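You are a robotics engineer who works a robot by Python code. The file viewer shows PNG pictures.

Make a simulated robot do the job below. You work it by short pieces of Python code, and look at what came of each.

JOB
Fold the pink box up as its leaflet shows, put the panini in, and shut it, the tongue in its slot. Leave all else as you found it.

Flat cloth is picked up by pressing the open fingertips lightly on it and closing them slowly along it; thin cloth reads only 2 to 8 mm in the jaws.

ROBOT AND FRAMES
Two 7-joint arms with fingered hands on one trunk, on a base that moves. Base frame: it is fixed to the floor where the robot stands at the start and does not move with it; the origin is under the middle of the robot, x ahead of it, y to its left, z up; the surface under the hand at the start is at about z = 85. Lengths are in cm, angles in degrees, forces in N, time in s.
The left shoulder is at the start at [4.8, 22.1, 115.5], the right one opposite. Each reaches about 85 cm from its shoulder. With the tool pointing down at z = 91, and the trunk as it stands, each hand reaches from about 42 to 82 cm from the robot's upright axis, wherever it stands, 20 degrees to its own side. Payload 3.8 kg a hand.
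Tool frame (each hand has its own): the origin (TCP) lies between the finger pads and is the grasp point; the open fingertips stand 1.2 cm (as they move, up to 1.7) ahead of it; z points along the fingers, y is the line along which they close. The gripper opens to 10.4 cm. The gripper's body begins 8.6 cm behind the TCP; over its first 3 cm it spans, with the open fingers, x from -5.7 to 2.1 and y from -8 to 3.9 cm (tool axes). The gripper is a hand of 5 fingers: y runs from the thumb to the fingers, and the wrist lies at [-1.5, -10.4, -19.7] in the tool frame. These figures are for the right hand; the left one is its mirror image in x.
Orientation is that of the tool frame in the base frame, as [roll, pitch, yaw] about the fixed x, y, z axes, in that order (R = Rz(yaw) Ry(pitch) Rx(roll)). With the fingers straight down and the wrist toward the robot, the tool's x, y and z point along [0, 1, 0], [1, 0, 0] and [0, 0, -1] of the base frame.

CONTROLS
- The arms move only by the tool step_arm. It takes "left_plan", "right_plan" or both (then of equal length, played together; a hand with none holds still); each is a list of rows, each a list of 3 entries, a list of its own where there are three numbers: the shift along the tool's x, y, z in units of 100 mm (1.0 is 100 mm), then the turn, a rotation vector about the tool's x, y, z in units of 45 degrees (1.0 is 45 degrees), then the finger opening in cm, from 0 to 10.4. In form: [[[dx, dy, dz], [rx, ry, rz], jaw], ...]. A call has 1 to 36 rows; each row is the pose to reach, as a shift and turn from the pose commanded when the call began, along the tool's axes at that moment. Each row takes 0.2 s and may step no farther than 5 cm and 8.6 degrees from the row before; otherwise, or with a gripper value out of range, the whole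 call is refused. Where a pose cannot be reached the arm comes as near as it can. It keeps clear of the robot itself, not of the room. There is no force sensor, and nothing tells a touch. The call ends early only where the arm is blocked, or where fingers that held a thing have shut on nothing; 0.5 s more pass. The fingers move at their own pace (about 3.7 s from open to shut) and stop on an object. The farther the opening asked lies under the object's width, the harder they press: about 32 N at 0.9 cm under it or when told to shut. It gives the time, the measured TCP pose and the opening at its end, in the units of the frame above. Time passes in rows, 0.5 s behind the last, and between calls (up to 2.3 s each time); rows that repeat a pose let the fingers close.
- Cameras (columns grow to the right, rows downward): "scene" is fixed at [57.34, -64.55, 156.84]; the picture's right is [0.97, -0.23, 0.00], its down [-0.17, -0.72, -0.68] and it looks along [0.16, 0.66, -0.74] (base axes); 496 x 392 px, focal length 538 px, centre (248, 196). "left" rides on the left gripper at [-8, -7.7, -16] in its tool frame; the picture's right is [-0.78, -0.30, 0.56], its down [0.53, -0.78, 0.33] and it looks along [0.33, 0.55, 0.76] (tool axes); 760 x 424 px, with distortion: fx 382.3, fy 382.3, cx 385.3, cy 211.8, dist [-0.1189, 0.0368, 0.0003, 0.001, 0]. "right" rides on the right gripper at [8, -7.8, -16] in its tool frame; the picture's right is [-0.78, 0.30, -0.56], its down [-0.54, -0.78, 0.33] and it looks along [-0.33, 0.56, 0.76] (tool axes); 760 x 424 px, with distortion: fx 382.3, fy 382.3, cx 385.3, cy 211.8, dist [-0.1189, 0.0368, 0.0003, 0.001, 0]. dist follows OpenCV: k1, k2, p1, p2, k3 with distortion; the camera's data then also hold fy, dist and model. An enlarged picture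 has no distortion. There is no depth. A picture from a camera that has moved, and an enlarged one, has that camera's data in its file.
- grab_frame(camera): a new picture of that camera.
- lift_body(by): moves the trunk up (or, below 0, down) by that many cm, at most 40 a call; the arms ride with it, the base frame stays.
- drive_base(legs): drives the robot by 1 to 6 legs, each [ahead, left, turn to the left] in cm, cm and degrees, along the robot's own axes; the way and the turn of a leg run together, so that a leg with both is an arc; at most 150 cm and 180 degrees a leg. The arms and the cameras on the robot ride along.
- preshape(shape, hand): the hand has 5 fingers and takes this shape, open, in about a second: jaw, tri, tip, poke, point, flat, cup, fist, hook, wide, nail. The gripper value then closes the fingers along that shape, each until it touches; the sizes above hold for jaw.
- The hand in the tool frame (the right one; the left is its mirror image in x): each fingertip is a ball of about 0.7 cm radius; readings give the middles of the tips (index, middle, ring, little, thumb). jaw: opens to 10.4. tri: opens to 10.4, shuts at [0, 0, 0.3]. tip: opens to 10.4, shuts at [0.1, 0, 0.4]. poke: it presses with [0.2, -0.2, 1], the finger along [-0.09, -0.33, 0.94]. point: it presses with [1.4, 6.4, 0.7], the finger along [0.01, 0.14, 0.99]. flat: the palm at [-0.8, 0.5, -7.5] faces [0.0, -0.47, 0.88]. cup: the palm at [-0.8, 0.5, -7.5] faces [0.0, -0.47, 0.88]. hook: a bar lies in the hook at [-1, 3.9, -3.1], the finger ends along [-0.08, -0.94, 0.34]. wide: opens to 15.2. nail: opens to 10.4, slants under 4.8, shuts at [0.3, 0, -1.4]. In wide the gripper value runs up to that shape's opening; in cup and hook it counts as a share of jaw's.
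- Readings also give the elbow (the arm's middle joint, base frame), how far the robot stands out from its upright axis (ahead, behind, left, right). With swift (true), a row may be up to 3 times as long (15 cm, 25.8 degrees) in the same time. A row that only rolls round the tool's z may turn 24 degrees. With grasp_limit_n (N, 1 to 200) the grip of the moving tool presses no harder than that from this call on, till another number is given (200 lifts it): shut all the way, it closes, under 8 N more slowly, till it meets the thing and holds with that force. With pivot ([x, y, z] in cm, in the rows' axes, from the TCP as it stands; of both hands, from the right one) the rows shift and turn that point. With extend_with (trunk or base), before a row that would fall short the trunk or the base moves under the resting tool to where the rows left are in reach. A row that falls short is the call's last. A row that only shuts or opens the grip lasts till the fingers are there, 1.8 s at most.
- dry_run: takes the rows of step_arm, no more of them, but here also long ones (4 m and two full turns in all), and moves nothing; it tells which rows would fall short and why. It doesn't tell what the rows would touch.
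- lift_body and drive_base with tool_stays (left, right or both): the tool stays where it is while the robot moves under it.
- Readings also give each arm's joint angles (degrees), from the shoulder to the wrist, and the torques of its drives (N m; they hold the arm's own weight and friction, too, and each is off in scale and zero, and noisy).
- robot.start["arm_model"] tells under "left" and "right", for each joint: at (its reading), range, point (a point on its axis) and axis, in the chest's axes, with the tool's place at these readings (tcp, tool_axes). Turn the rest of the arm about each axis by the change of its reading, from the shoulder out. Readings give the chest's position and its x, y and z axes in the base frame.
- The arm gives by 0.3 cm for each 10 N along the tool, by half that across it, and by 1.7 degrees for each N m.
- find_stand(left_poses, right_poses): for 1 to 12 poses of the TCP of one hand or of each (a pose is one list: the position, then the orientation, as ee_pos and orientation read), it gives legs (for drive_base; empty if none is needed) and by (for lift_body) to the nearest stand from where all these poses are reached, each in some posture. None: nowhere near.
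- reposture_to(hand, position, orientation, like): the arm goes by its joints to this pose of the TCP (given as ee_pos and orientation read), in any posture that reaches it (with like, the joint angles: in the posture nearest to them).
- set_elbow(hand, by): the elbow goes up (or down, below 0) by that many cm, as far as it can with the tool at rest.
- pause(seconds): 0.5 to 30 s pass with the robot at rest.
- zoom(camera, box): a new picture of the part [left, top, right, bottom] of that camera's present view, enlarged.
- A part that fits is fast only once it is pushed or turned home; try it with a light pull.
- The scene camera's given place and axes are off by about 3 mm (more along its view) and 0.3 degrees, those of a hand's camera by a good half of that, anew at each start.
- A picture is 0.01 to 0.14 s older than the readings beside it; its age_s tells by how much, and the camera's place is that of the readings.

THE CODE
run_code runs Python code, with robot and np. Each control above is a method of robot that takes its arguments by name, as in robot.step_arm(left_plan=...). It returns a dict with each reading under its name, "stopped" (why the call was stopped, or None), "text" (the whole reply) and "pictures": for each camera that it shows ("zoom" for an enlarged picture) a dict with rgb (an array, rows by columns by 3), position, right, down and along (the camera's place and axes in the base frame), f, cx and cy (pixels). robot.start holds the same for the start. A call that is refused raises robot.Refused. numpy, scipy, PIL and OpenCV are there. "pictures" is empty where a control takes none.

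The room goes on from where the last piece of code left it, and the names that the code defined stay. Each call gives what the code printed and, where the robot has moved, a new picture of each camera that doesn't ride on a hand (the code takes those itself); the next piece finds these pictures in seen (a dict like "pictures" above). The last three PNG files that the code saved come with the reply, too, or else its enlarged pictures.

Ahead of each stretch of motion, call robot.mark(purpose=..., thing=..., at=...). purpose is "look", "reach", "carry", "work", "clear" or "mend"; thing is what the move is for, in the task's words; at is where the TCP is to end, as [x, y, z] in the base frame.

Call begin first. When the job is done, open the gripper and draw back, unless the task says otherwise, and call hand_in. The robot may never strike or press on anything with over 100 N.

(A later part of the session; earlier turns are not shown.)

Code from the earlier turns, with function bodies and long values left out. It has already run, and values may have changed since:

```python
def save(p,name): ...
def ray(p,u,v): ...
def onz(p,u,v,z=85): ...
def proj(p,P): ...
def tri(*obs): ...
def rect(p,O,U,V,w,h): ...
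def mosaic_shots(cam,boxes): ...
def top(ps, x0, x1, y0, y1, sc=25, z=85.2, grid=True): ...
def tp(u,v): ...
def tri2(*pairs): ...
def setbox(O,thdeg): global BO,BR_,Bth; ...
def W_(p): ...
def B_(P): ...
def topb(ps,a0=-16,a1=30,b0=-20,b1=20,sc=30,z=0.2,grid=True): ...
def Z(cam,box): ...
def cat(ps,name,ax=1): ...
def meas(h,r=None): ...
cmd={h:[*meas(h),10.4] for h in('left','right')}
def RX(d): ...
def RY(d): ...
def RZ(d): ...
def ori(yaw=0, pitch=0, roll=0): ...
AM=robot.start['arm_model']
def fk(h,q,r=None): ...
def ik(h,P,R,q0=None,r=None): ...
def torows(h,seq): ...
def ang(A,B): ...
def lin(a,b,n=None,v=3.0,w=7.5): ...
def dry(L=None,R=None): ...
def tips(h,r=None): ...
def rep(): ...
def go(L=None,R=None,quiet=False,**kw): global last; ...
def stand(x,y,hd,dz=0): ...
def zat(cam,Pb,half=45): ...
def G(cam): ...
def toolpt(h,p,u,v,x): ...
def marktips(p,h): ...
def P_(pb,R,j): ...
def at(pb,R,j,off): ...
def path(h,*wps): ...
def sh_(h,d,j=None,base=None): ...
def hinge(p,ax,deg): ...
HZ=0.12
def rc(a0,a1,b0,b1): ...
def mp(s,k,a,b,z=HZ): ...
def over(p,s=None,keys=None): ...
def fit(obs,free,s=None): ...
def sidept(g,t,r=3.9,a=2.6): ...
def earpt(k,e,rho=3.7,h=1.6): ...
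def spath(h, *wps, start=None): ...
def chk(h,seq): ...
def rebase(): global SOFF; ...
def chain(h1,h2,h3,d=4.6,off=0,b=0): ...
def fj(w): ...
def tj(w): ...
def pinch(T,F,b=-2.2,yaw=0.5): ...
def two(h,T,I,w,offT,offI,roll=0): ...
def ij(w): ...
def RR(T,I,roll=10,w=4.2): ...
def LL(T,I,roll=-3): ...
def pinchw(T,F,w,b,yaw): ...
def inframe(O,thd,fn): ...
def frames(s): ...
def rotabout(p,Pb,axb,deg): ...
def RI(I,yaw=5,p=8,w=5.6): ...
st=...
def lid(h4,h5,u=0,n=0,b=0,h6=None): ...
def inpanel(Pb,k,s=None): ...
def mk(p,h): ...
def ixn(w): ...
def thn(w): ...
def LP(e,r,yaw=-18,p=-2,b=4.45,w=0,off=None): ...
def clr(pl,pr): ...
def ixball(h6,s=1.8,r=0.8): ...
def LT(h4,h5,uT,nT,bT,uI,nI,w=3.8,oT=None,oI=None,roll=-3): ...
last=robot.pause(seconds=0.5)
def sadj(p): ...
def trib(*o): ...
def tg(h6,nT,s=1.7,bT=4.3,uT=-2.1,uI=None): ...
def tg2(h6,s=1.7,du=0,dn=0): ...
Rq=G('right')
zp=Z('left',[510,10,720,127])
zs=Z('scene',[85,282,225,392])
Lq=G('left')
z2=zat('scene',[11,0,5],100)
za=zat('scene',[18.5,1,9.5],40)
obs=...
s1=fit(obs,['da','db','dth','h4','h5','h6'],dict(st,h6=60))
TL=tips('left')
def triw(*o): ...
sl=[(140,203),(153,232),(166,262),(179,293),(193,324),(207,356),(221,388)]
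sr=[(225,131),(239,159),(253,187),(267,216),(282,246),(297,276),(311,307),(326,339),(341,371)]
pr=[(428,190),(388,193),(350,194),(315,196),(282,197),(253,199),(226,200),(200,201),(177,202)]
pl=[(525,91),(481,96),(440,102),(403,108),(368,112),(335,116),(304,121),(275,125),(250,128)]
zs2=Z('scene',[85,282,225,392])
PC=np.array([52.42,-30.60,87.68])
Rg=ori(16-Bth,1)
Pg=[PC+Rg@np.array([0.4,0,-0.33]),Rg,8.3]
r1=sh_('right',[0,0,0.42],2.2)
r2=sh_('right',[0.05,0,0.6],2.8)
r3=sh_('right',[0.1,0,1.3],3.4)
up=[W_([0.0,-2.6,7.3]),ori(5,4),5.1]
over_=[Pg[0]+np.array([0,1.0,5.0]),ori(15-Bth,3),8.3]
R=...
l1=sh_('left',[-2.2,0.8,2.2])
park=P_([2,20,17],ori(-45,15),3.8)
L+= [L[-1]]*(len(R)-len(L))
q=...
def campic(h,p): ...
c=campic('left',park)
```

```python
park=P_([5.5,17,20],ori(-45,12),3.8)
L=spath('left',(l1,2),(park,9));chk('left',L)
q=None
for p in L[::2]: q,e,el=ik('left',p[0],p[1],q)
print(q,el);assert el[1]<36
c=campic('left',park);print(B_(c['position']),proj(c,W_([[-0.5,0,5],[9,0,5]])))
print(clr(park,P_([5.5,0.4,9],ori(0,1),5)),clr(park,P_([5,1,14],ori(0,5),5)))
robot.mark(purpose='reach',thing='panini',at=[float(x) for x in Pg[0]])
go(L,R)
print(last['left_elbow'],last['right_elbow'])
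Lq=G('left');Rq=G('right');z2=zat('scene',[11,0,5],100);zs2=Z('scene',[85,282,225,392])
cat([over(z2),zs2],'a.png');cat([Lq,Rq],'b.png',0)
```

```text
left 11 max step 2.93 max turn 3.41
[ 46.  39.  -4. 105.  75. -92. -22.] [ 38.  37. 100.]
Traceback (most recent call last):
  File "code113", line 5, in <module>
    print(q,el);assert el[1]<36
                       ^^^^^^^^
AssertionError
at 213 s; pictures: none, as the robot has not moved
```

```python
for pb,y,p_ in [([14,15,18],-60,20),([12,15,16],-60,20),([11,16,17],-50,15),([13,17,16],-55,15)]:
    park=P_(pb,ori(y,p_),3.8)
    L=spath('left',(l1,2),(park,7))
    q=None
    for p in L[::2]: q,e,el=ik('left',p[0],p[1],q)
    c=campic('left',park);print(pb,q,el,B_(c['position']).round(1),proj(c,W_([[-0.5,0,5],[9,0,5]])).round(0).tolist())
    print('  ',clr(park,P_([5.5,0.4,9],ori(0,1),5))[0],clr(park,P_([5,1,14],ori(0,5),5))[0],clr(park,P_([12,1,14],ori(0,5),5))[0],clr(park,P_([17,1,10],ori(0,0),5))[0])
```

```text
[14, 15, 18] [ 59.  29. -12.  76.  82. -89. -48.] [ 43.  31. 102.] [ 0.7 22.  30.4] [[736.0, 164.0], [592.0, 190.0]]
   (15.1, 'Lcam-Rcam') (13.9, 'Lcam-Rcam') (13.2, 'Lcam-Rcam') (12.8, 'Lpalm-Rcam')
[12, 15, 16] [ 53.  31. -10.  82.  82. -88. -47.] [ 41.  32. 100.] [-1.3 22.  28.4] [[696.0, 151.0], [558.0, 179.0]]
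   (14.1, 'Lcam-Rcam') (13.3, 'Lcam-Rcam') (13.7, 'Lcam-Rcam') (12.5, 'Lpalm-Rcam')
[11, 16, 17] [ 51.  34. -10.  91.  75. -87. -34.] [ 40.  34. 100.] [-2.6 19.8 30.4] [[717.0, 156.0], [574.0, 164.0]]
   (12.6, 'Lcam-Rcam') (10.9, 'Lcam-Rcam') (12.1, 'Lcam-Rcam') (12.4, 'Lpalm-Rcam')
[13, 17, 16] [ 56.  32. -12.  80.  78. -88. -44.] [ 42.  33. 101.] [-0.2 21.9 29.4] [[726.0, 121.0], [580.0, 144.0]]
   (14.5, 'Lcam-Rcam') (13.5, 'Lcam-Rcam') (13.2, 'Lcam-Rcam') (13.7, 'Lpalm-Rcam')
at 213 s; pictures: none, as the robot has not moved
```

```python
park=P_([12.5,16,16],ori(-60,20),3.8)
L=spath('left',(l1,2),(park,7));chk('left',L)
robot.mark(purpose='reach',thing='panini',at=[float(x) for x in Pg[0]])
go(L,R)
print(last['left_elbow'],last['right_elbow'])
Lq=G('left');Rq=G('right');z2=zat('scene',[11,0,5],100);zs2=Z('scene',[85,282,225,392])
cat([over(z2),zs2],'a.png');cat([Lq,Rq],'b.png',0)
```

```text
left 9 max step 2.92 max turn 2.17
t 217.3 stopped None
left tcp(box) [12.22 15.84 16.12] err [-0.28 -0.16  0.12] ang 0.26 w 3.77 idx [13.   14.04 18.36] th [10.63 18.45 16.57]
   q [54.3, 31.2, -9.6, 79.8, 82.6, -89.0, -48.5] tq [19.45, 4.16, 6.12, 6.02, 0.92, 0.66, 0.03]
   tips [[-0.23, 2.59, -1.45], [0.95, -0.38, -4.83], [2.56, -0.76, -5.51], [3.63, -0.79, -6.25], [-0.07, -2.72, -1.46]]
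right tcp(box) [  7.13 -28.17   3.03] err [-0.08  0.06  0.02] ang 0.24 w 8.65 idx [ 10.78 -24.98   2.67] th [  3.02 -30.99   2.63]
   q [35.1, 64.0, -33.2, 118.7, 59.5, -61.3, 14.5] tq [13.61, 5.06, 5.46, 2.28, -0.18, 1.04, 0.07]
   tips [[0.57, 4.81, 0.44], [-1.16, 4.87, 0.38], [-2.81, 4.95, 0.03], [-4.37, 4.95, -1.62], [0.0, -4.98, 0.32]]
[41.32, 32.32, 100.23] [12.37, -47.92, 104.01]
at 217 s; pictures: scene, a.png, b.png
```

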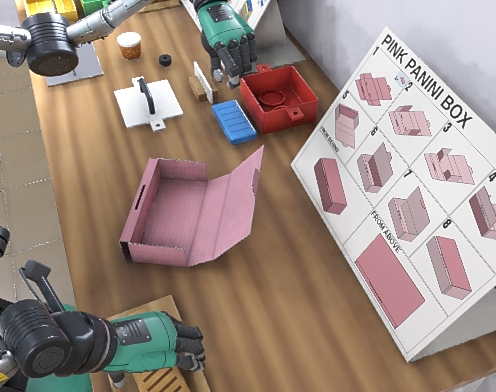

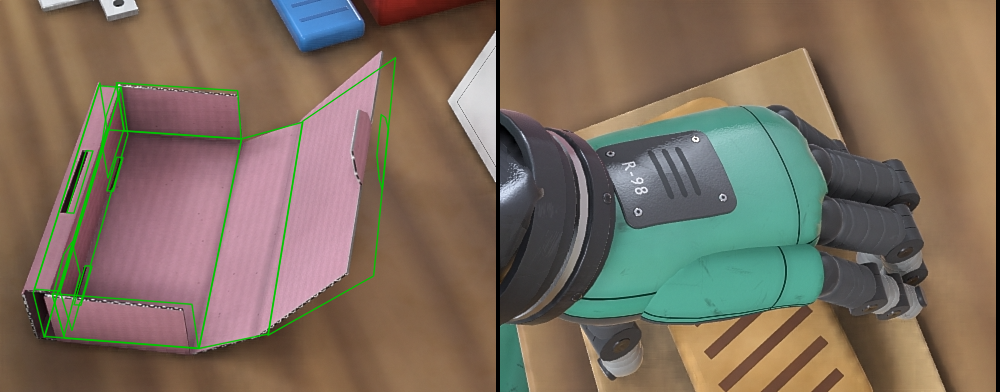

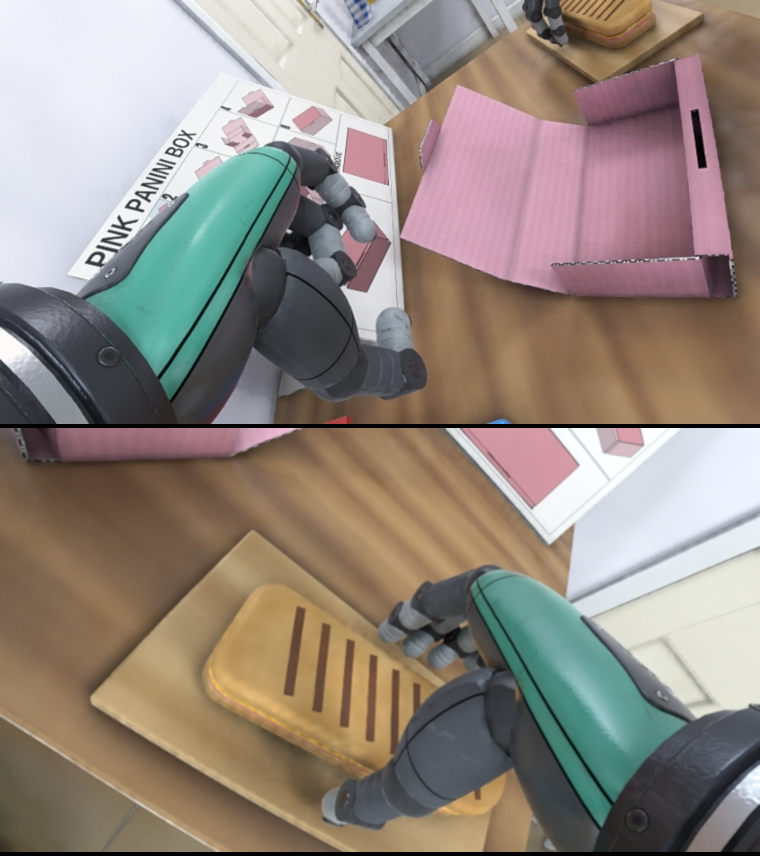

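```python
obs=[(z2,(192,352),'base',8.95,-9.62),(z2,(262,338),'h4',14.1,-9.62),(z2,(348,274),'h5',23.65,-9.72),(z2,(381,51),'h5',23.65,9.72),(z2,(37,337),'base',-1.33,-9.62),(z2,(23,291),'h1',-6.1,-9.7),(z2,(184,310),'sR',8.92,-14.52),(z2,(237,96),'sL',8.92,14.52),(z2,(240,141),'base',8.95,9.62),(z2,(352,152),'h6',25.85,-1.82),
(Lq,(457,86),'h5',23.65,-9.72),(Lq,(401,237),'h5',23.65,9.72),(Lq,(540,119),'h4',14.1,-9.62),(Lq,(508,279),'h4',14.1,9.62),(Lq,(588,125),'base',8.95,-9.62),(Lq,(571,295),'base',8.95,9.62),(Lq,(575,91),'sR',8.92,-14.52),(Lq,(552,265),'sL',8.92,14.52),(Lq,(735,296),'base',-1.33,9.62),(Lq,(732,256),'h1',-6.1,9.7),(Lq,(700,54),'h1',-6.1,-9.7),
(Rq,(28,33),'base',-1.33,-9.62),(Rq,(233,29),'base',8.95,-9.62)]
s1=fit(obs,['da','db','dth','h4','h5','h6','sL','sR'],st)
for uv in [(289,266),(301,180),(317,282),(325,196),(371,312),(374,228)]: print(onz(Rq,*uv,89.27).round(2))
cat([over(z2,s1)],'a.png');cat([over(Lq,s1)],'b.png')
```

```text
{'da': -0.02, 'db': -0.37, 'dth': -2.06, 'h4': 31.47, 'h5': 21.16, 'h6': 55.55, 'sL': 90.14, 'sR': 89.74} [-0.06  0.27 -0.4   0.06 -0.08  0.03  0.13  0.18  0.04  0.16  0.18  0.32
  0.    0.05  0.21  0.15  0.3   0.32  0.    0.02  0.12 -0.2  -0.08  0.05
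 -0.05  0.1   0.05  0.2   0.24  0.21  0.29  0.16 -0.16  0.04 -0.01  0.06
  0.4   0.2  -0.04  0.37 -0.18 -0.05  0.18  0.01 -0.03 -0.01]
[ 49.07 -26.21  89.27]
[ 52.44 -23.92  89.27]
[ 49.45 -27.54  89.27]
[ 52.8  -25.21  89.27]
[ 50.25 -30.3   89.27]
[ 53.61 -27.98  89.27]
at 217 s; pictures: a.png, b.png
```

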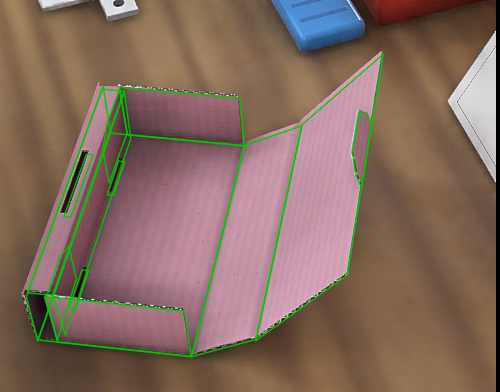

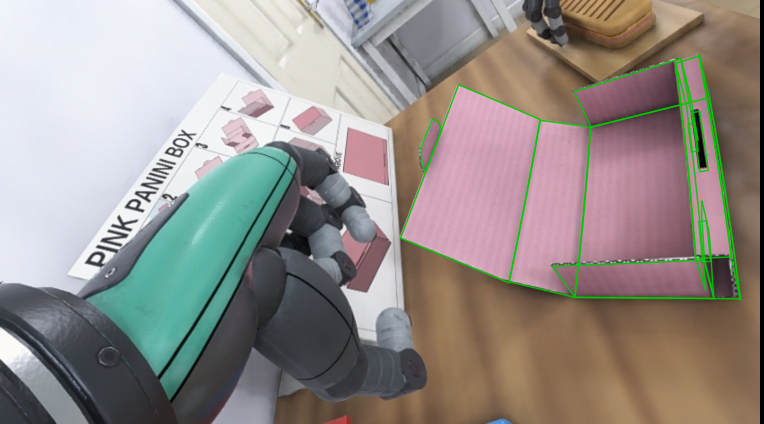

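```python
st.update(s1);rebase()
R=[sh_('right',[0,0,0],4.4)]
go(None,R,grasp_limit_n=8)
Rq=G('right');zs2=Z('scene',[85,282,225,392]);cat([zs2,Rq],'a.png')
```

```text
t 218.8 stopped None
left tcp(box) [11.66 16.64 16.11] err [-0.26 -0.17  0.11] ang 0.26 w 3.77 idx [12.51 14.88 18.35] th [ 9.98 19.19 16.56]
   q [54.3, 31.2, -9.6, 79.8, 82.6, -89.0, -48.5] tq [19.35, 4.14, 6.27, 5.7, 0.93, 0.67, 0.01]
   tips [[-0.23, 2.59, -1.45], [0.95, -0.38, -4.83], [2.56, -0.76, -5.51], [3.63, -0.79, -6.25], [-0.07, -2.72, -1.46]]
right tcp(box) [  8.18 -27.5    2.99] err [-0.03  0.08 -0.02] ang 0.24 w 4.97 idx [ 10.26 -25.09   2.61] th [  5.25 -29.53   2.61]
   q [35.1, 64.0, -33.2, 118.7, 59.4, -61.2, 14.5] tq [13.41, 5.66, 5.79, 2.49, -0.13, 1.06, 0.05]
   tips [[0.7, 3.1, 0.43], [-1.23, 2.91, 0.38], [-2.86, 3.0, 0.09], [-4.13, 3.09, -1.2], [0.12, -3.57, 0.32]]
at 219 s; pictures: scene, a.png
```

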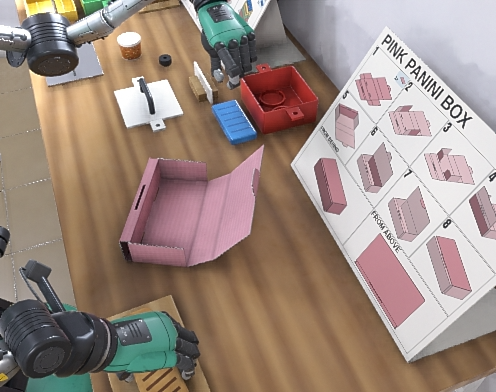

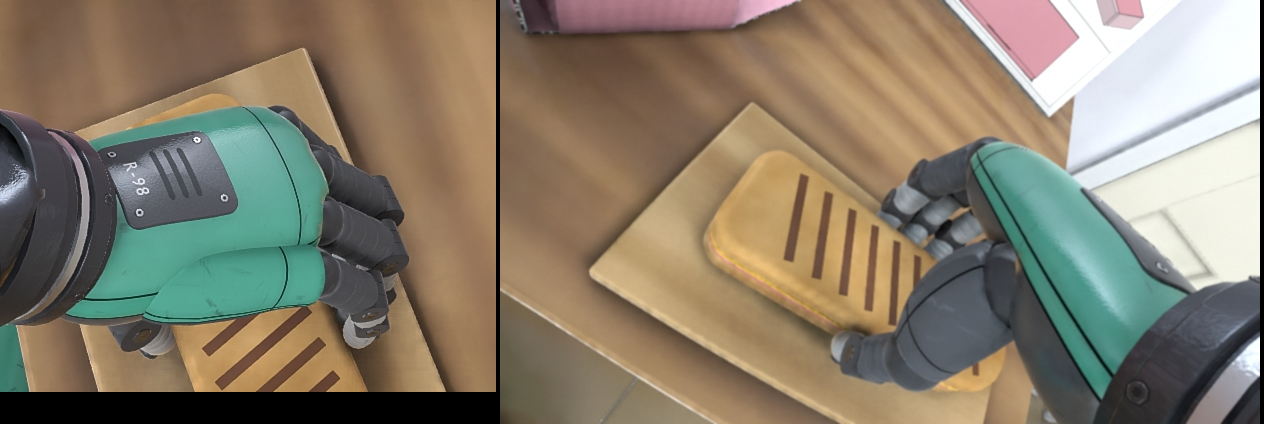

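```python
lift=sh_('right',[0,0,3.5])
hov=P_([5.7,0.4,8.0],ori(0,-5),4.4)
mid=[W_([7.3,-15,9.6]),ori(20,0),4.4]
R=spath('right',(lift,3),([W_([8.0,-25,8.8]),ori(33.5,1),4.4],2),(mid,3),(P_([5.9,-1.2,9.2],ori(2,-3.5),4.4),5),(hov,3))
chk('right',R)
dn=lin(hov,P_([5.7,0.4,5.5],ori(0,-8),4.4),2)+[P_([5.7,0.4,2.7],ori(0,-9),4.4)]
print(dry(None,R+dn))
q=None
for p in R[::3]+dn:
    q,e,el=ik('right',p[0],p[1],q);print(q,e,el,B_(p[0]).round(1))
print(clr(cmd['left'],hov))
```

```text
right 16 max step 3.76 max turn 4.51
every row is in reach
right fingertips at the last pose, as now bent (base frame): [[62.8, -3.6, 86.9], [62.1, -5.3, 86.9], [61.6, -6.8, 87.2], [61.3, -8.2, 88.5], [56.5, -1.8, 88.0]]
[ 36.  64. -33. 119.  61. -63.  14.] 0.0 [ 13. -48. 104.] [  8.2 -27.6   4.2]
[ 41.  63. -32. 121.  61. -69.  18.] 0.0 [ 14. -48. 105.] [  8.1 -26.7   7.8]
[ 52.  46. -41. 122.  44. -86.  38.] 0.0 [ 21. -44. 101.] [  7.6 -18.5   9.5]
[  60.   24.  -53.  112.   30. -100.   55.] 0.0 [ 30. -35. 100.] [ 6.7 -8.4  9.5]
[  65.    9.  -58.   99.   23. -107.   66.] 0.0 [ 34. -28. 101.] [ 5.9 -1.2  9.2]
[  65.    5.  -59.   95.   23. -107.   68.] 0.0 [ 34. -26. 101.] [5.7 0.4 8. ]
[  64.    5.  -59.   93.   23. -106.   68.] 0.0 [ 34. -26. 100.] [5.7 0.4 6.8]
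[  63.    5.  -59.   92.   24. -105.   68.] 0.0 [ 33. -26. 100.] [5.7 0.4 5.5]
[  61.    6.  -60.   91.   23. -102.   68.] 0.0 [ 33. -27.  99.] [5.7 0.4 2.7]
[(15.4, 'Lcam-Rcam'), (18.1, 'Lpalm-Rcam'), (24.5, 'Lcam-Rwr')]
at 219 s; pictures: scene
```

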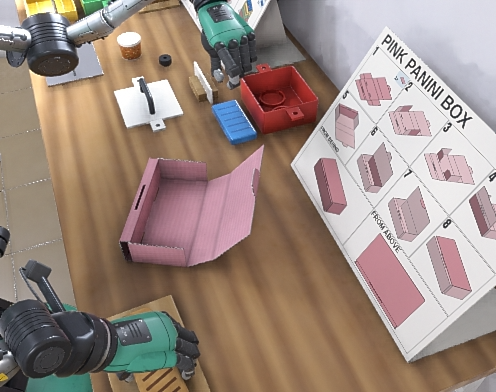

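```python
robot.mark(purpose='carry',thing='panini',at=[float(x) for x in dn[-1][0]])
go(None,R)
Lq=G('left');Rq=G('right');z2=zat('scene',[7,0,5],85);zb=zat('left',[4,1,6],130)
cat([over(z2),z2],'a.png');cat([Lq,Rq],'b.png',0);cat([mk(zb,'right')],'c.png')
```

```text
t 222.6 stopped None
left tcp(box) [11.69 16.65 16.09] err [-0.23 -0.16  0.09] ang 0.26 w 3.77 idx [12.53 14.89 18.33] th [10.   19.2  16.54]
   q [54.3, 31.2, -9.6, 79.8, 82.6, -89.0, -48.5] tq [19.28, 4.34, 6.23, 5.92, 0.91, 0.66, 0.03]
   tips [[-0.23, 2.59, -1.45], [0.95, -0.38, -4.83], [2.56, -0.76, -5.51], [3.63, -0.79, -6.25], [-0.07, -2.72, -1.46]]
right tcp(box) [5.61 0.39 8.11] err [-0.09 -0.01  0.11] ang 0.22 w 4.89 idx [8.64 1.   7.37] th [2.03 0.37 8.07]
   q [71.5, 9.0, -65.9, 94.9, 31.4, -104.0, 74.6] tq [20.62, -1.93, 5.28, 2.97, -0.59, 0.35, -0.01]
   tips [[0.61, 3.08, 0.48], [-1.12, 2.99, 0.38], [-2.77, 2.98, -0.03], [-4.12, 2.93, -1.2], [-0.02, -3.57, 0.35]]
at 223 s; pictures: scene, a.png, b.png, c.png
```

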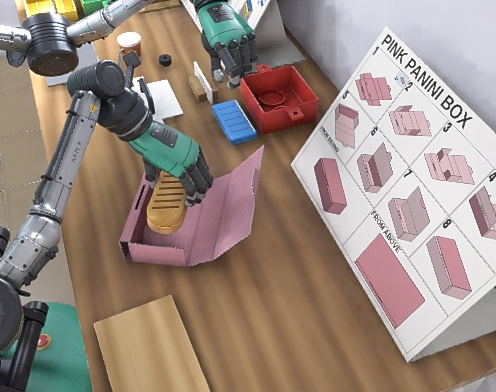

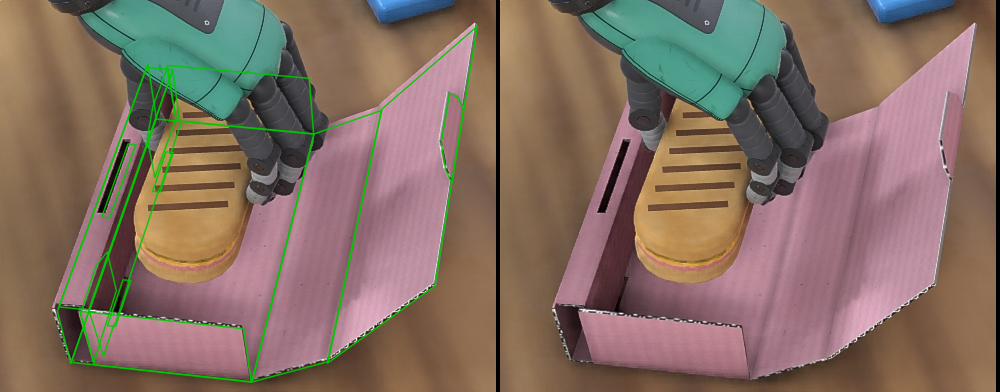

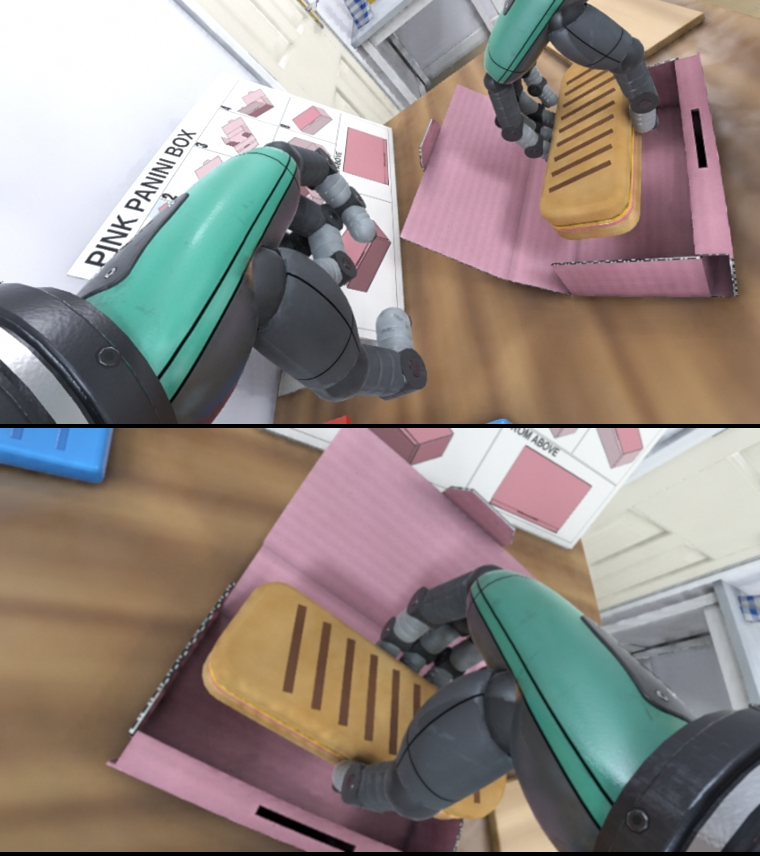

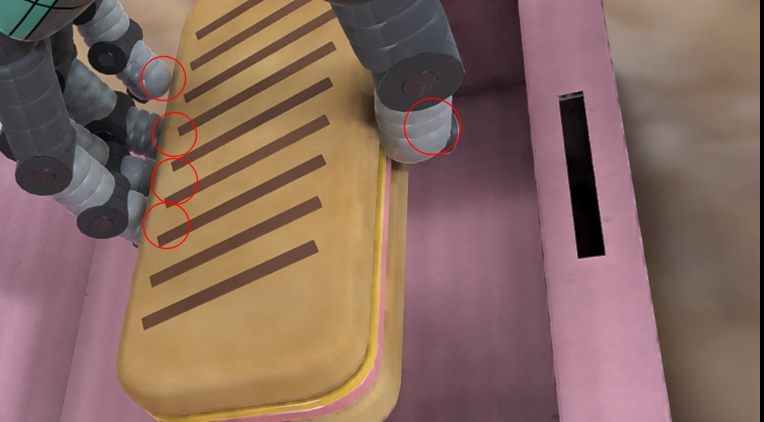

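```python
for n,o in dict(s1f=[(zb,316,246),(Rq,288,263)],s1r=[(zb,143,323),(Rq,301,178)],s9r=[(zb,197,35),(z2,227,205)],s8r=[(zb,192,66),(z2,234,185)],ip=[(zb,422,82),(Rq,352,353)],ip2=[(zb,422,82),(z2,143,121)],slotL=[(zb,592,257),(Rq,259,382)],slotL2=[(zb,592,257),(z2,126,141)],slotL3=[(Rq,259,382),(z2,126,141)],slotR=[(zb,571,94),(z2,101,212)],sLb=[(Rq,233,157),(Lq,552,265)],sLf=[(Rq,131,305),(Lq,708,258)],sRf=[(z2,80,308),(Lq,675,61)]).items():
    X,e=trib(*o);print(n,X.round(2),e)
def ob(p,u,v,z): return B_(onz(sadj(p),u,v,85+z)).round(2)
print('s9f',ob(z2,148,208,9.58),'s9r',ob(z2,227,205,9.18),'sRb',ob(z2,242,327,5.0))
print('Rq',ob(Rq,288,263,9.58),ob(Rq,301,178,9.18),ob(Rq,370,311,9.58),ob(Rq,373,228,9.18),'wall',ob(Rq,233,157,5),ob(Rq,131,305,5),ob(Rq,462,393,5),'inner edge',ob(Rq,142,303,5),ob(Rq,425,422,5))
```

```text
s1f [3.88 5.28 9.72] [0.08 0.08]
s1r [7.71 6.5  9.38] [0.14 0.14]
s9r [ 7.54 -4.9   9.37] [0.1 0.1]
s8r [ 7.57 -3.44  9.36] [0.08 0.08]
ip [ 1.73  1.46 10.42] [0.04 0.04]
ip2 [1.74 0.39 9.61] [0.2 0.2]
slotL [-0.55  2.92  5.19] [0.11 0.11]
slotL2 [-0.58  2.84  5.15] [0.15 0.15]
slotL3 [-0.7   2.87  5.11] [0.05 0.05]
slotR [-0.55 -2.8   5.21] [0.12 0.12]
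sLb [8.75 9.66 5.12] [0.14 0.14]
sLf [-0.13  9.62  5.16] [0.06 0.06]
sRf [ 0.21 -9.48  5.08] [0.2 0.2]
s9f [ 3.41 -5.85  9.58] s9r [ 7.38 -4.76  9.18] sRb [ 8.85 -9.55  5.  ]
Rq [3.84 5.25 9.58] [7.66 6.49 9.18] [3.8  0.99 9.58] [7.57 2.29 9.18] wall [8.65 9.67 5.  ] [-0.06  9.63  5.  ] [ 3.33 -9.56  5.  ] inner edge [0.22 9.29 5.  ] [ 0.83 -7.35  5.  ]
at 223 s; pictures: none, as the robot has not moved
```

```python
R=spath('right',(P_([5.75,0.2,7.0],ori(1.6,-6),4.4),1),(P_([5.75,0.2,3.4],ori(1.6,-7),4.4),3),(P_([5.75,0.2,2.33],ori(1.6,-7),4.4),2))
R+=[P_([5.85,0.2,2.33],ori(1.6,-7),5.6),P_([5.95,0.2,2.35],ori(1.6,-7),6.3),P_([6.05,0.2,2.45],ori(1.6,-7),6.3)]
chk('right',R)
go(None,R)
Lq=G('left');Rq=G('right');z2=zat('scene',[9,0,5],90)
cat([over(z2),z2],'a.png');cat([Lq,Rq],'b.png',0)
```

```text
right 9 max step 1.33 max turn 1.89
t 224.8 stopped None
left tcp(box) [11.66 16.65 16.11] err [-0.27 -0.16  0.11] ang 0.26 w 3.77 idx [12.5  14.89 18.35] th [ 9.97 19.2  16.56]
   q [54.2, 31.1, -9.6, 79.8, 82.6, -89.0, -48.5] tq [19.29, 3.91, 6.01, 5.64, 0.9, 0.66, 0.03]
   tips [[-0.23, 2.59, -1.45], [0.95, -0.38, -4.83], [2.56, -0.76, -5.51], [3.63, -0.79, -6.25], [-0.07, -2.72, -1.46]]
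right tcp(box) [5.9  0.26 2.49] err [-0.15  0.06  0.04] ang 0.1 w 6.36 idx [9.56 0.98 1.62] th [1.71 0.08 2.69]
   q [69.6, 11.2, -71.2, 92.0, 32.8, -96.0, 75.5] tq [20.14, -2.35, 4.97, 2.57, -0.48, 0.26, 0.03]
   tips [[0.62, 3.76, 0.41], [-1.08, 3.74, 0.37], [-2.71, 3.8, -0.06], [-4.16, 3.93, -1.22], [-0.06, -4.18, 0.32]]
at 225 s; pictures: scene, a.png, b.png
```

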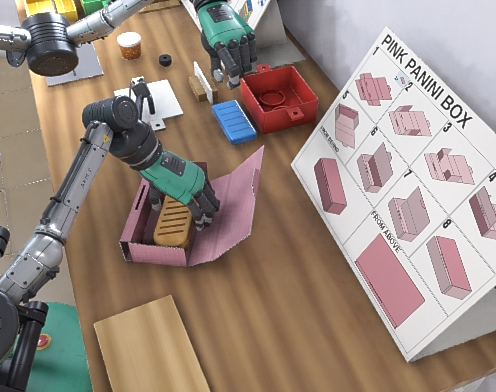

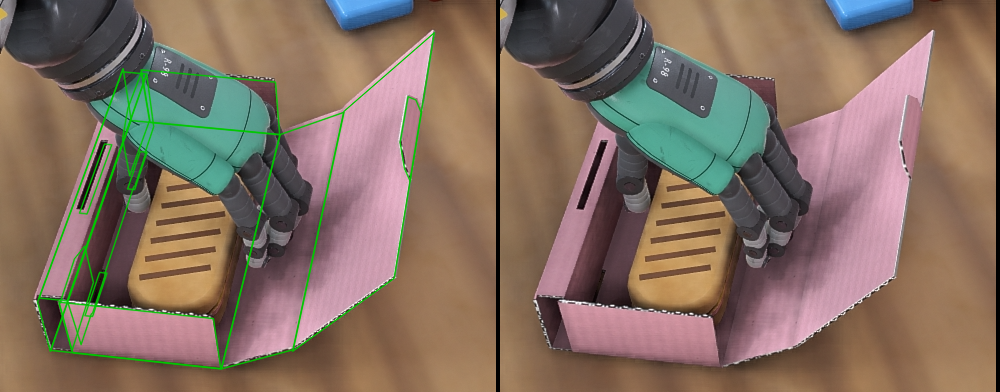

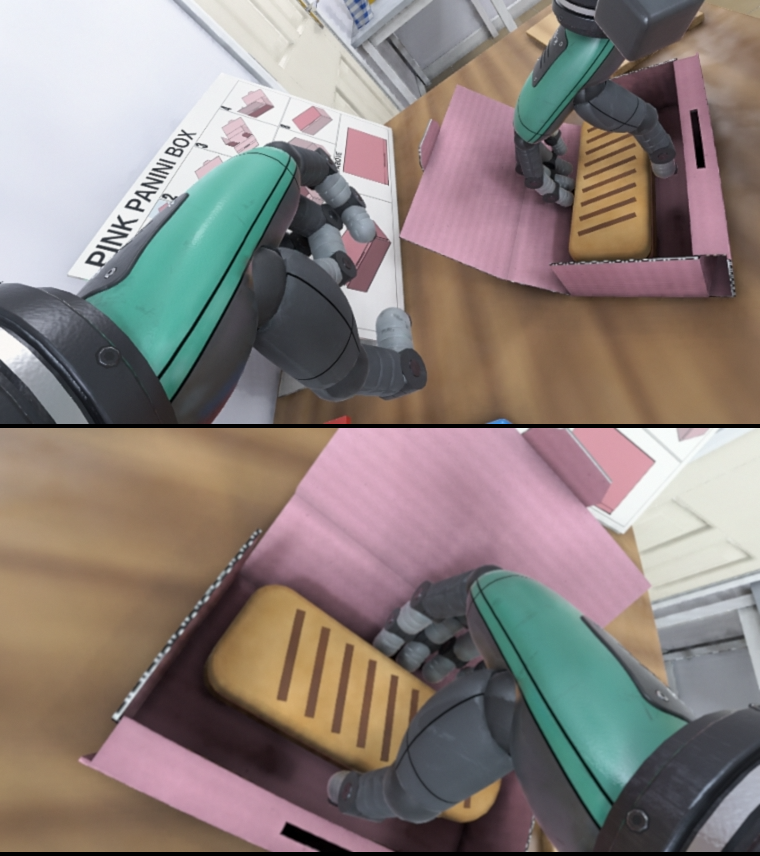

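```python
print(ob(z2,140,277,3.45),ob(z2,210,268,3.45),ob(Rq,282,272,3.45),ob(Rq,300,183,3.45))
from scipy.optimize import brentq
def nat(h5,d=8.5,Wl=2.2):
    c=lambda x:np.cos(np.radians(x))
    def f(h4):
        Fn=(h5-max(27.5,0.55*h5)+Wl*5*c(h4+h5))/d
        return Fn*(d+5.15*c(h5))-Wl*(5*c(h4+h5)+6.45*c(h4))-(h4-50)
    return brentq(f,0,140)
print([(h,round(nat(h))) for h in (21,24,27,30,35,40,45,50,60,70,80,90)])
F10=fj(10.4)
def RF(pb,p,yaw=1.5,w=10.4): return at(pb,ori(yaw,p),w,F10)
def RL(h4,h5,u,p,n=-0.8,b=-0.7): return RF(lid(h4,h5,u,n,b),p)
A=spath('right',(P_([6.3,0.2,5.5],ori(1.6,-6),6.3),2),(P_([8.0,0.25,11.5],ori(1.5,-3),7.4),2),(P_([11.8,0.3,14.7],ori(1.5,-2),8.5),2),(P_([15.2,0.35,13.9],ori(1.5,-3),9.6),2),(RF([20.9,-0.7,10.4],-5),2),(RF([19.95,-0.7,8.85],-5),2))
for p,w in zip(A,[6.3,6.9,7.5,8.1,8.7,9.3,9.9,10.4,10.4,10.4,10.4,10.4]): p[2]=w
chk('right',A)
C=spath('right',(RL(35,22,-0.95,-5),1),(RL(50,27,-1.0,-3),3),(RL(66,35,-1.3,3),3),(RL(75,50,-1.8,10),3),(RL(75,70,-2.1,16),3),(RL(74,87,-2.3,20),3),start=A[-1])
chk('right',A+C);print(dry(None,A+C))
q=None
for p in (A+C)[1::2]:
    q,e,el=ik('right',p[0],p[1],q);print(q,e,el,B_(p[0]+p[1]@fj(p[2])).round(1),B_(p[0]+p[1]@tj(p[2])).round(1),clr(cmd['left'],p)[0])
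print(AM['right']['range'])
```

```text
[ 3.66 -6.1   3.45] [ 7.59 -4.9   3.45] [3.68 4.92 3.45] [7.57 6.26 3.45]
[(21, 32), (24, 36), (27, 41), (30, 45), (35, 53), (40, 60), (45, 68), (50, 75), (60, 80), (70, 85), (80, 88), (90, 91)]
right 12 max step 3.21 max turn 1.5
right 28 max step 3.21 max turn 2.33
every row is in reach
right fingertips at the last pose, as now bent (base frame): [[56.3, -1.2, 92.5], [55.8, -2.8, 92.5], [55.2, -4.3, 92.9], [54.3, -5.6, 94.1], [49.0, 0.7, 89.9]]
[ 72.  11. -70.  93.  34. -99.  75.] 0.0 [ 35. -29. 104.] [10.4 -0.8  4.7] [2.1 0.1 5.7] (16.6, 'Lcam-Rcam')
[  78.   10.  -67.   92.   36. -102.   73.] 0.0 [ 36. -29. 107.] [12.8 -0.7 10.9] [ 3.2  0.1 11.5] (15.5, 'Lcam-Rcam')
[ 83.   8. -65.  84.  37. -99.  68.] 0.0 [ 37. -28. 109.] [17.2 -0.7 14.1] [ 6.4  0.2 14.6] (16.5, 'Lcam-Rcam')
[ 84.   6. -65.  75.  38. -94.  63.] 0.0 [ 37. -27. 110.] [21.1 -0.6 13.2] [ 9.2  0.2 14. ] (15.9, 'Lpalm-Rcam')
[ 82.   6. -66.  74.  38. -93.  63.] 0.0 [ 37. -27. 109.] [20.9 -0.7 10.4] [ 9.1  0.1 11.6] (15.4, 'Lpalm-Rcam')
[ 80.   7. -67.  76.  37. -93.  65.] 0.0 [ 37. -28. 108.] [20.  -0.7  8.8] [ 8.1  0.1 10. ] (15.3, 'Lpalm-Rcam')
[ 80.   8. -66.  84.  38. -98.  68.] 0.0 [ 36. -28. 108.] [17.3 -0.7 10.8] [ 5.5  0.1 11.9] (16.2, 'Lpalm-Rcam')
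[  80.    9.  -66.   90.   37. -102.   71.] 0.0 [ 36. -29. 108.] [15.  -0.7 12.2] [ 3.1  0.1 13. ] (15.7, 'Lcam-Rcam')
[  79.   11.  -68.   99.   34. -105.   76.] 0.0 [ 36. -29. 107.] [11.8 -0.7 12.8] [-0.1  0.1 12.8] (15.3, 'Lcam-Rcam')
[  78.   11.  -71.  107.   30. -109.   82.] 0.0 [ 36. -30. 106.] [ 8.8 -0.7 13. ] [-3.   0.1 12. ] (16.1, 'Lcam-Rcam')
[  76.   12.  -76.  112.   24. -110.   87.] 0.0 [ 35. -30. 106.] [ 6.5 -0.7 11.9] [-5.3  0.1 10. ] (17.8, 'Lcam-Rcam')
[  75.   12.  -81.  115.   19. -111.   90.] 0.0 [ 35. -30. 105.] [ 5.1 -0.7 10.7] [-6.5  0.1  7.9] (19.5, 'Lcam-Rcam')
[  74.   12.  -85.  116.   14. -111.   93.] 0.0 [ 35. -29. 104.] [ 4.3 -0.7  9.4] [-7.1  0.1  6. ] (21.1, 'Lcam-Rcam')
[  73.   11.  -89.  116.   10. -111.   95.] 0.0 [ 35. -29. 104.] [ 3.8 -0.7  8.2] [-7.5  0.1  4.2] (22.5, 'Lcam-Rcam')
[[-66.0, 170.0], [-23.0, 147.0], [-147.0, 147.0], [2.0, 144.0], [-164.0, 164.0], [-115.0, 115.0], [-172.0, 172.0]]
at 225 s; pictures: scene
```

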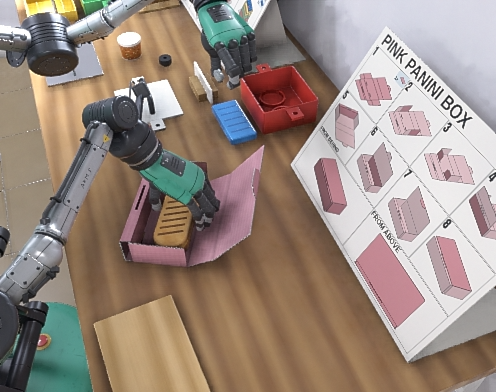

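```python
robot.mark(purpose='reach',thing='lid of the pink box',at=[float(x) for x in A[-1][0]])
go(None,A)
Lq=G('left');Rq=G('right');z2=zat('scene',[10,0,6],100);za=zat('scene',[19.5,-1,10],35);zb=zat('left',[19.5,0,11],80)
cat([over(z2),mk(za,'right')],'a.png');cat([Lq,Rq],'b.png',0);cat([mk(zb,'right')],'c.png')
```

```text
t 227.6 stopped None
left tcp(box) [11.66 16.65 16.11] err [-0.27 -0.16  0.11] ang 0.26 w 3.77 idx [12.5  14.89 18.35] th [ 9.97 19.2  16.56]
   q [54.2, 31.1, -9.6, 79.8, 82.6, -89.0, -48.5] tq [19.06, 3.66, 6.08, 5.9, 0.89, 0.63, 0.08]
   tips [[-0.23, 2.59, -1.45], [0.95, -0.38, -4.83], [2.56, -0.76, -5.51], [3.63, -0.79, -6.25], [-0.07, -2.72, -1.46]]
right tcp(box) [14.04  0.15  9.9 ] err [-0.04 -0.1   0.16] ang 0.24 w 9.61 idx [19.77  0.95  9.11] th [ 8.1   0.03 10.33]
   q [80.9, 7.8, -67.9, 76.7, 38.7, -92.2, 65.6] tq [22.3, -1.32, 4.62, 2.39, -0.4, 0.33, -0.02]
   tips [[0.63, 5.8, 0.29], [-1.15, 5.97, 0.36], [-2.82, 6.0, 0.02], [-4.29, 5.72, -1.95], [0.05, -5.96, 0.08]]
at 228 s; pictures: scene, a.png, b.png, c.png
```

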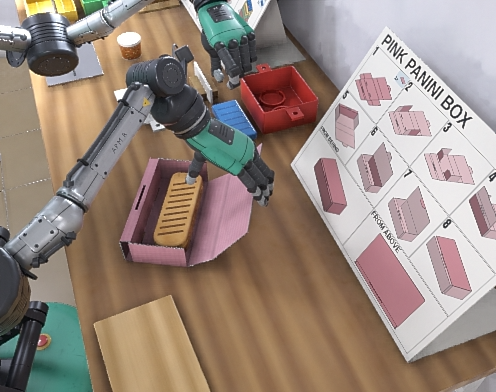

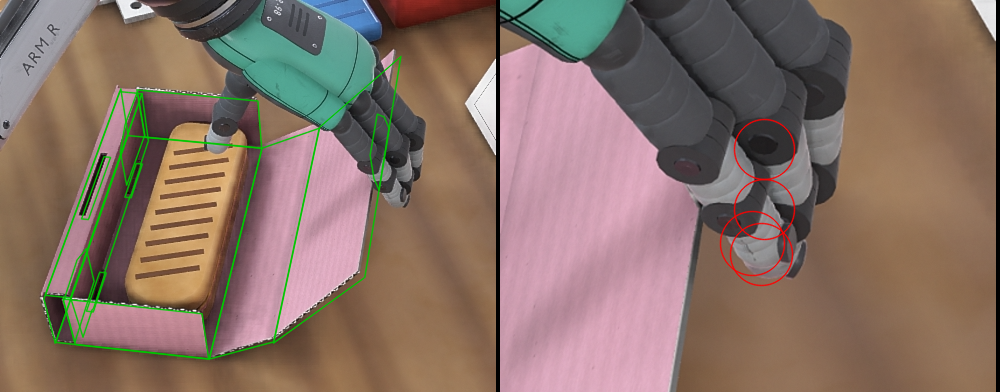

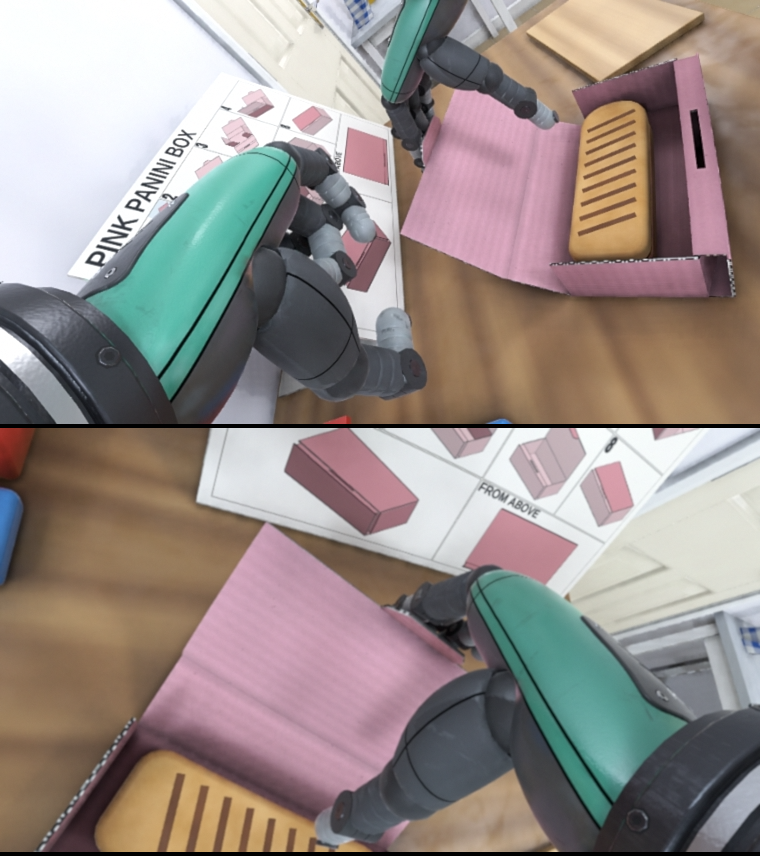

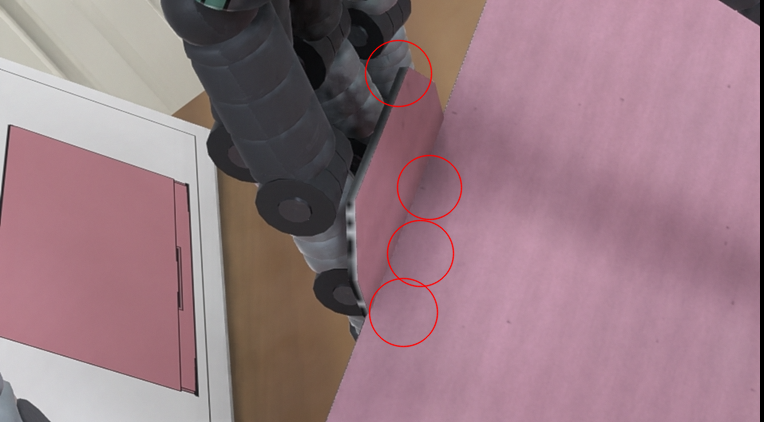

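```python
def RE(h4,h5,p,da=1.0): return RF(lid(h4,h5,0,0,-0.7)+np.array([da,0,-1.75]),p)
C=spath('right',(RE(42,26,-4),2),(RE(54,34,-1,0.9),2),(RL(65,43,-1.95,4),2),(RL(74,55,-2.2,9),2),(RL(75,72,-2.4,14),2),(RL(74,86,-2.55,17),3))
chk('right',C);print(dry(None,C))
robot.mark(purpose='work',thing='lid of the pink box',at=[float(x) for x in RL(90,91,-2.6,17)[0]])
go(None,C)
st.update(h4=74,h5=86)
Lq=G('left');Rq=G('right');z2=zat('scene',[5,0,4],75);za=zat('scene',[0,0,6],35);zb=zat('left',[2,2,6],110);zd=zat('right',[0,0,6],130)
cat([z2,za],'a.png');cat([Lq,Rq],'b.png',0);cat([zb,zd],'c.png',0)
```

```text
right 13 max step 2.21 max turn 2.5
every row is in reach
right fingertips at the last pose, as now bent (base frame): [[58.3, -1.9, 93.3], [57.9, -3.6, 93.3], [57.3, -5.2, 93.7], [56.0, -6.3, 95.4], [47.5, 1.2, 90.1]]
t 233.2 stopped None
left tcp(box) [11.66 16.65 16.12] err [-0.27 -0.16  0.12] ang 0.26 w 3.77 idx [12.5  14.89 18.36] th [ 9.97 19.2  16.57]
   q [54.2, 31.1, -9.6, 79.8, 82.6, -88.9, -48.6] tq [18.81, 4.44, 6.63, 5.63, 0.92, 0.7, 0.1]
   tips [[-0.23, 2.59, -1.45], [0.95, -0.38, -4.83], [2.56, -0.76, -5.51], [3.63, -0.79, -6.25], [-0.07, -2.72, -1.46]]
right tcp(box) [-1.79  0.21  6.97] err [-0.08 -0.04  0.12] ang 0.42 w 9.39 idx [3.77 0.93 8.49] th [-7.45  0.09  5.08]
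   q [79.0, 11.8, -90.2, 115.9, 18.4, -109.3, 99.2] tq [15.69, -1.32, 4.75, 1.89, -0.39, 0.04, -0.05]
   tips [[0.6, 5.78, 0.2], [-0.96, 5.87, 0.45], [-2.82, 6.0, 0.02], [-4.29, 5.72, -1.95], [0.0, -5.96, 0.13]]
at 234 s; pictures: scene, a.png, b.png, c.png
```

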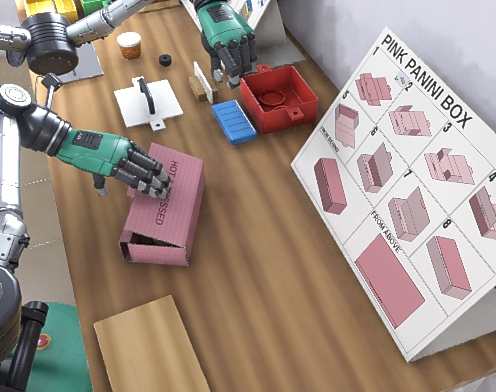

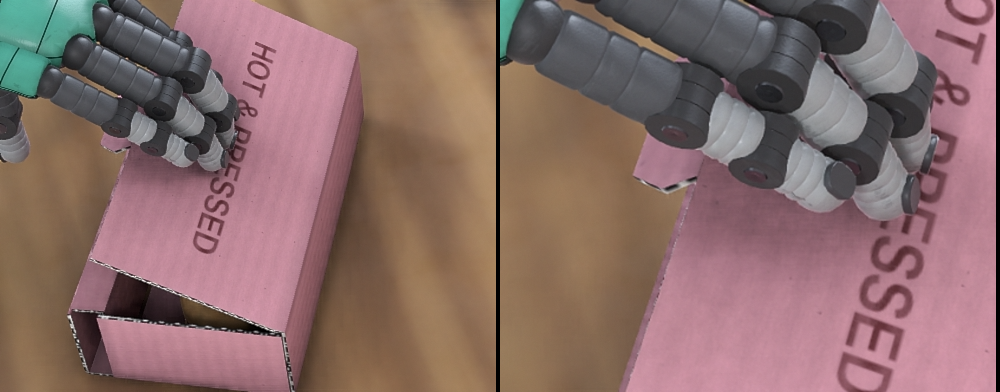

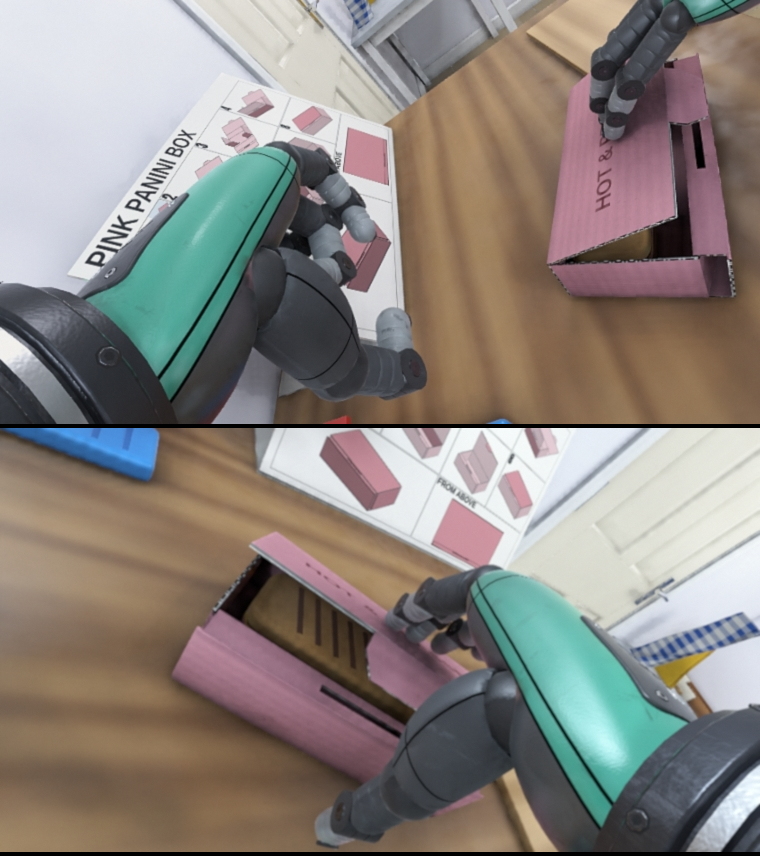

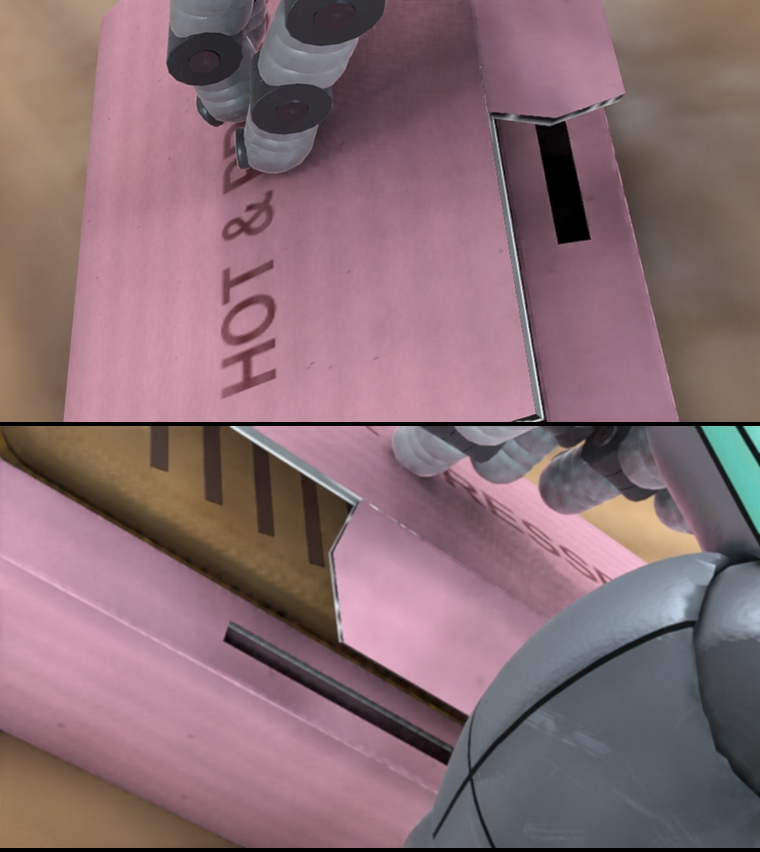

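```python
for n,o in dict(tipL=[(zb,623,97),(zd,341,215)],slotRear=[(zb,558,243),(zd,230,195)],slotFront=[(zb,590,239),(zd,224,214)],rootL=[(zb,494,115),(zd,357,78)],mid=[(zb,552,122),(zd,332,127)],corner=[(zb,542,418),(Rq,250,118)]).items():
    X,e=trib(*o);print(n,X.round(2),e)
obs=[(zb,(623,97),'h6',25.85,1.82),(zd,(341,215),'h6',25.85,1.82),(zb,(494,115),'h5',23.65,2.72),(zd,(357,78),'h5',23.65,2.72),(zb,(542,418),'h5',23.65,9.72),(Rq,(250,118),'h5',23.65,9.72),(Lq,(549,263),'h4',14.1,9.62),(z2,(286,334),'h4',14.1,-9.62),(z2,(90,261),'h5',23.65,-9.72),(za,(135,178),'h6',25.85,-1.82),(z2,(357,49),'h4',14.1,9.62),
(zb,(558,243),'h2',-7.12,2.88),(zb,(590,239),'h2',-6.65,2.88),(zd,(230,195),'h2',-7.12,2.88),(zd,(224,214),'h2',-6.65,2.88),(Lq,(571,295),'base',8.95,9.62),(Lq,(735,296),'base',-1.33,9.62),(z2,(87,373),'base',-1.33,-9.62),(Rq,(173,248),'base',-1.33,9.62)]
s1=fit(obs,['da','db','dth','dz','h4','h5','h6'],st)
for t in tips('right')[:3]: print((inpanel(t,'h5',s1)-[23.65,0,HZ]).round(2))
print('tip',mp(s1,'h6',25.85,0).round(2),'slot',mp(s1,'h2',-7.12,0).round(2),mp(s1,'h2',-6.65,0).round(2))
cat([over(zb,s1,['h2','h5','h6']),over(zd,s1,['h2','h5','h6'])],'a.png',0)
```

```text
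tipL [-1.89  1.37  7.27] [0.1 0.1]
slotRear [-0.6   2.51  4.75] [0.09 0.09]
slotFront [-1.07  2.5   4.73] [0.08 0.08]
rootL [-0.11  2.35  8.5 ] [0.09 0.09]
mid [-0.88  2.29  7.93] [0.09 0.09]
corner [-0.23  9.76  9.48] [0.24 0.24]
{'da': -0.17, 'db': -0.1, 'dth': 0.19, 'dz': 0.18, 'h4': 89.07, 'h5': 69.75, 'h6': 53.92} [ 0.09  0.01  0.08 -0.4  -0.11 -0.    0.11 -0.42 -0.42  0.05 -0.32  0.48
  0.15 -0.08 -0.26 -0.09 -0.37  0.34 -0.1   0.25 -0.17  0.   -0.3   0.16
 -0.32  0.13  0.08 -0.47  0.07 -0.48  0.45 -0.01  0.72 -0.04 -0.18  0.06
  0.    0.04]
[-3.71  1.02 -1.  ]
[-3.97 -0.54 -0.86]
[-3.84 -2.4  -1.28]
tip [-1.89 -0.11  7.71] slot [-0.4  -0.1   5.07] [-0.87 -0.1   5.07]
at 234 s; pictures: a.png
```

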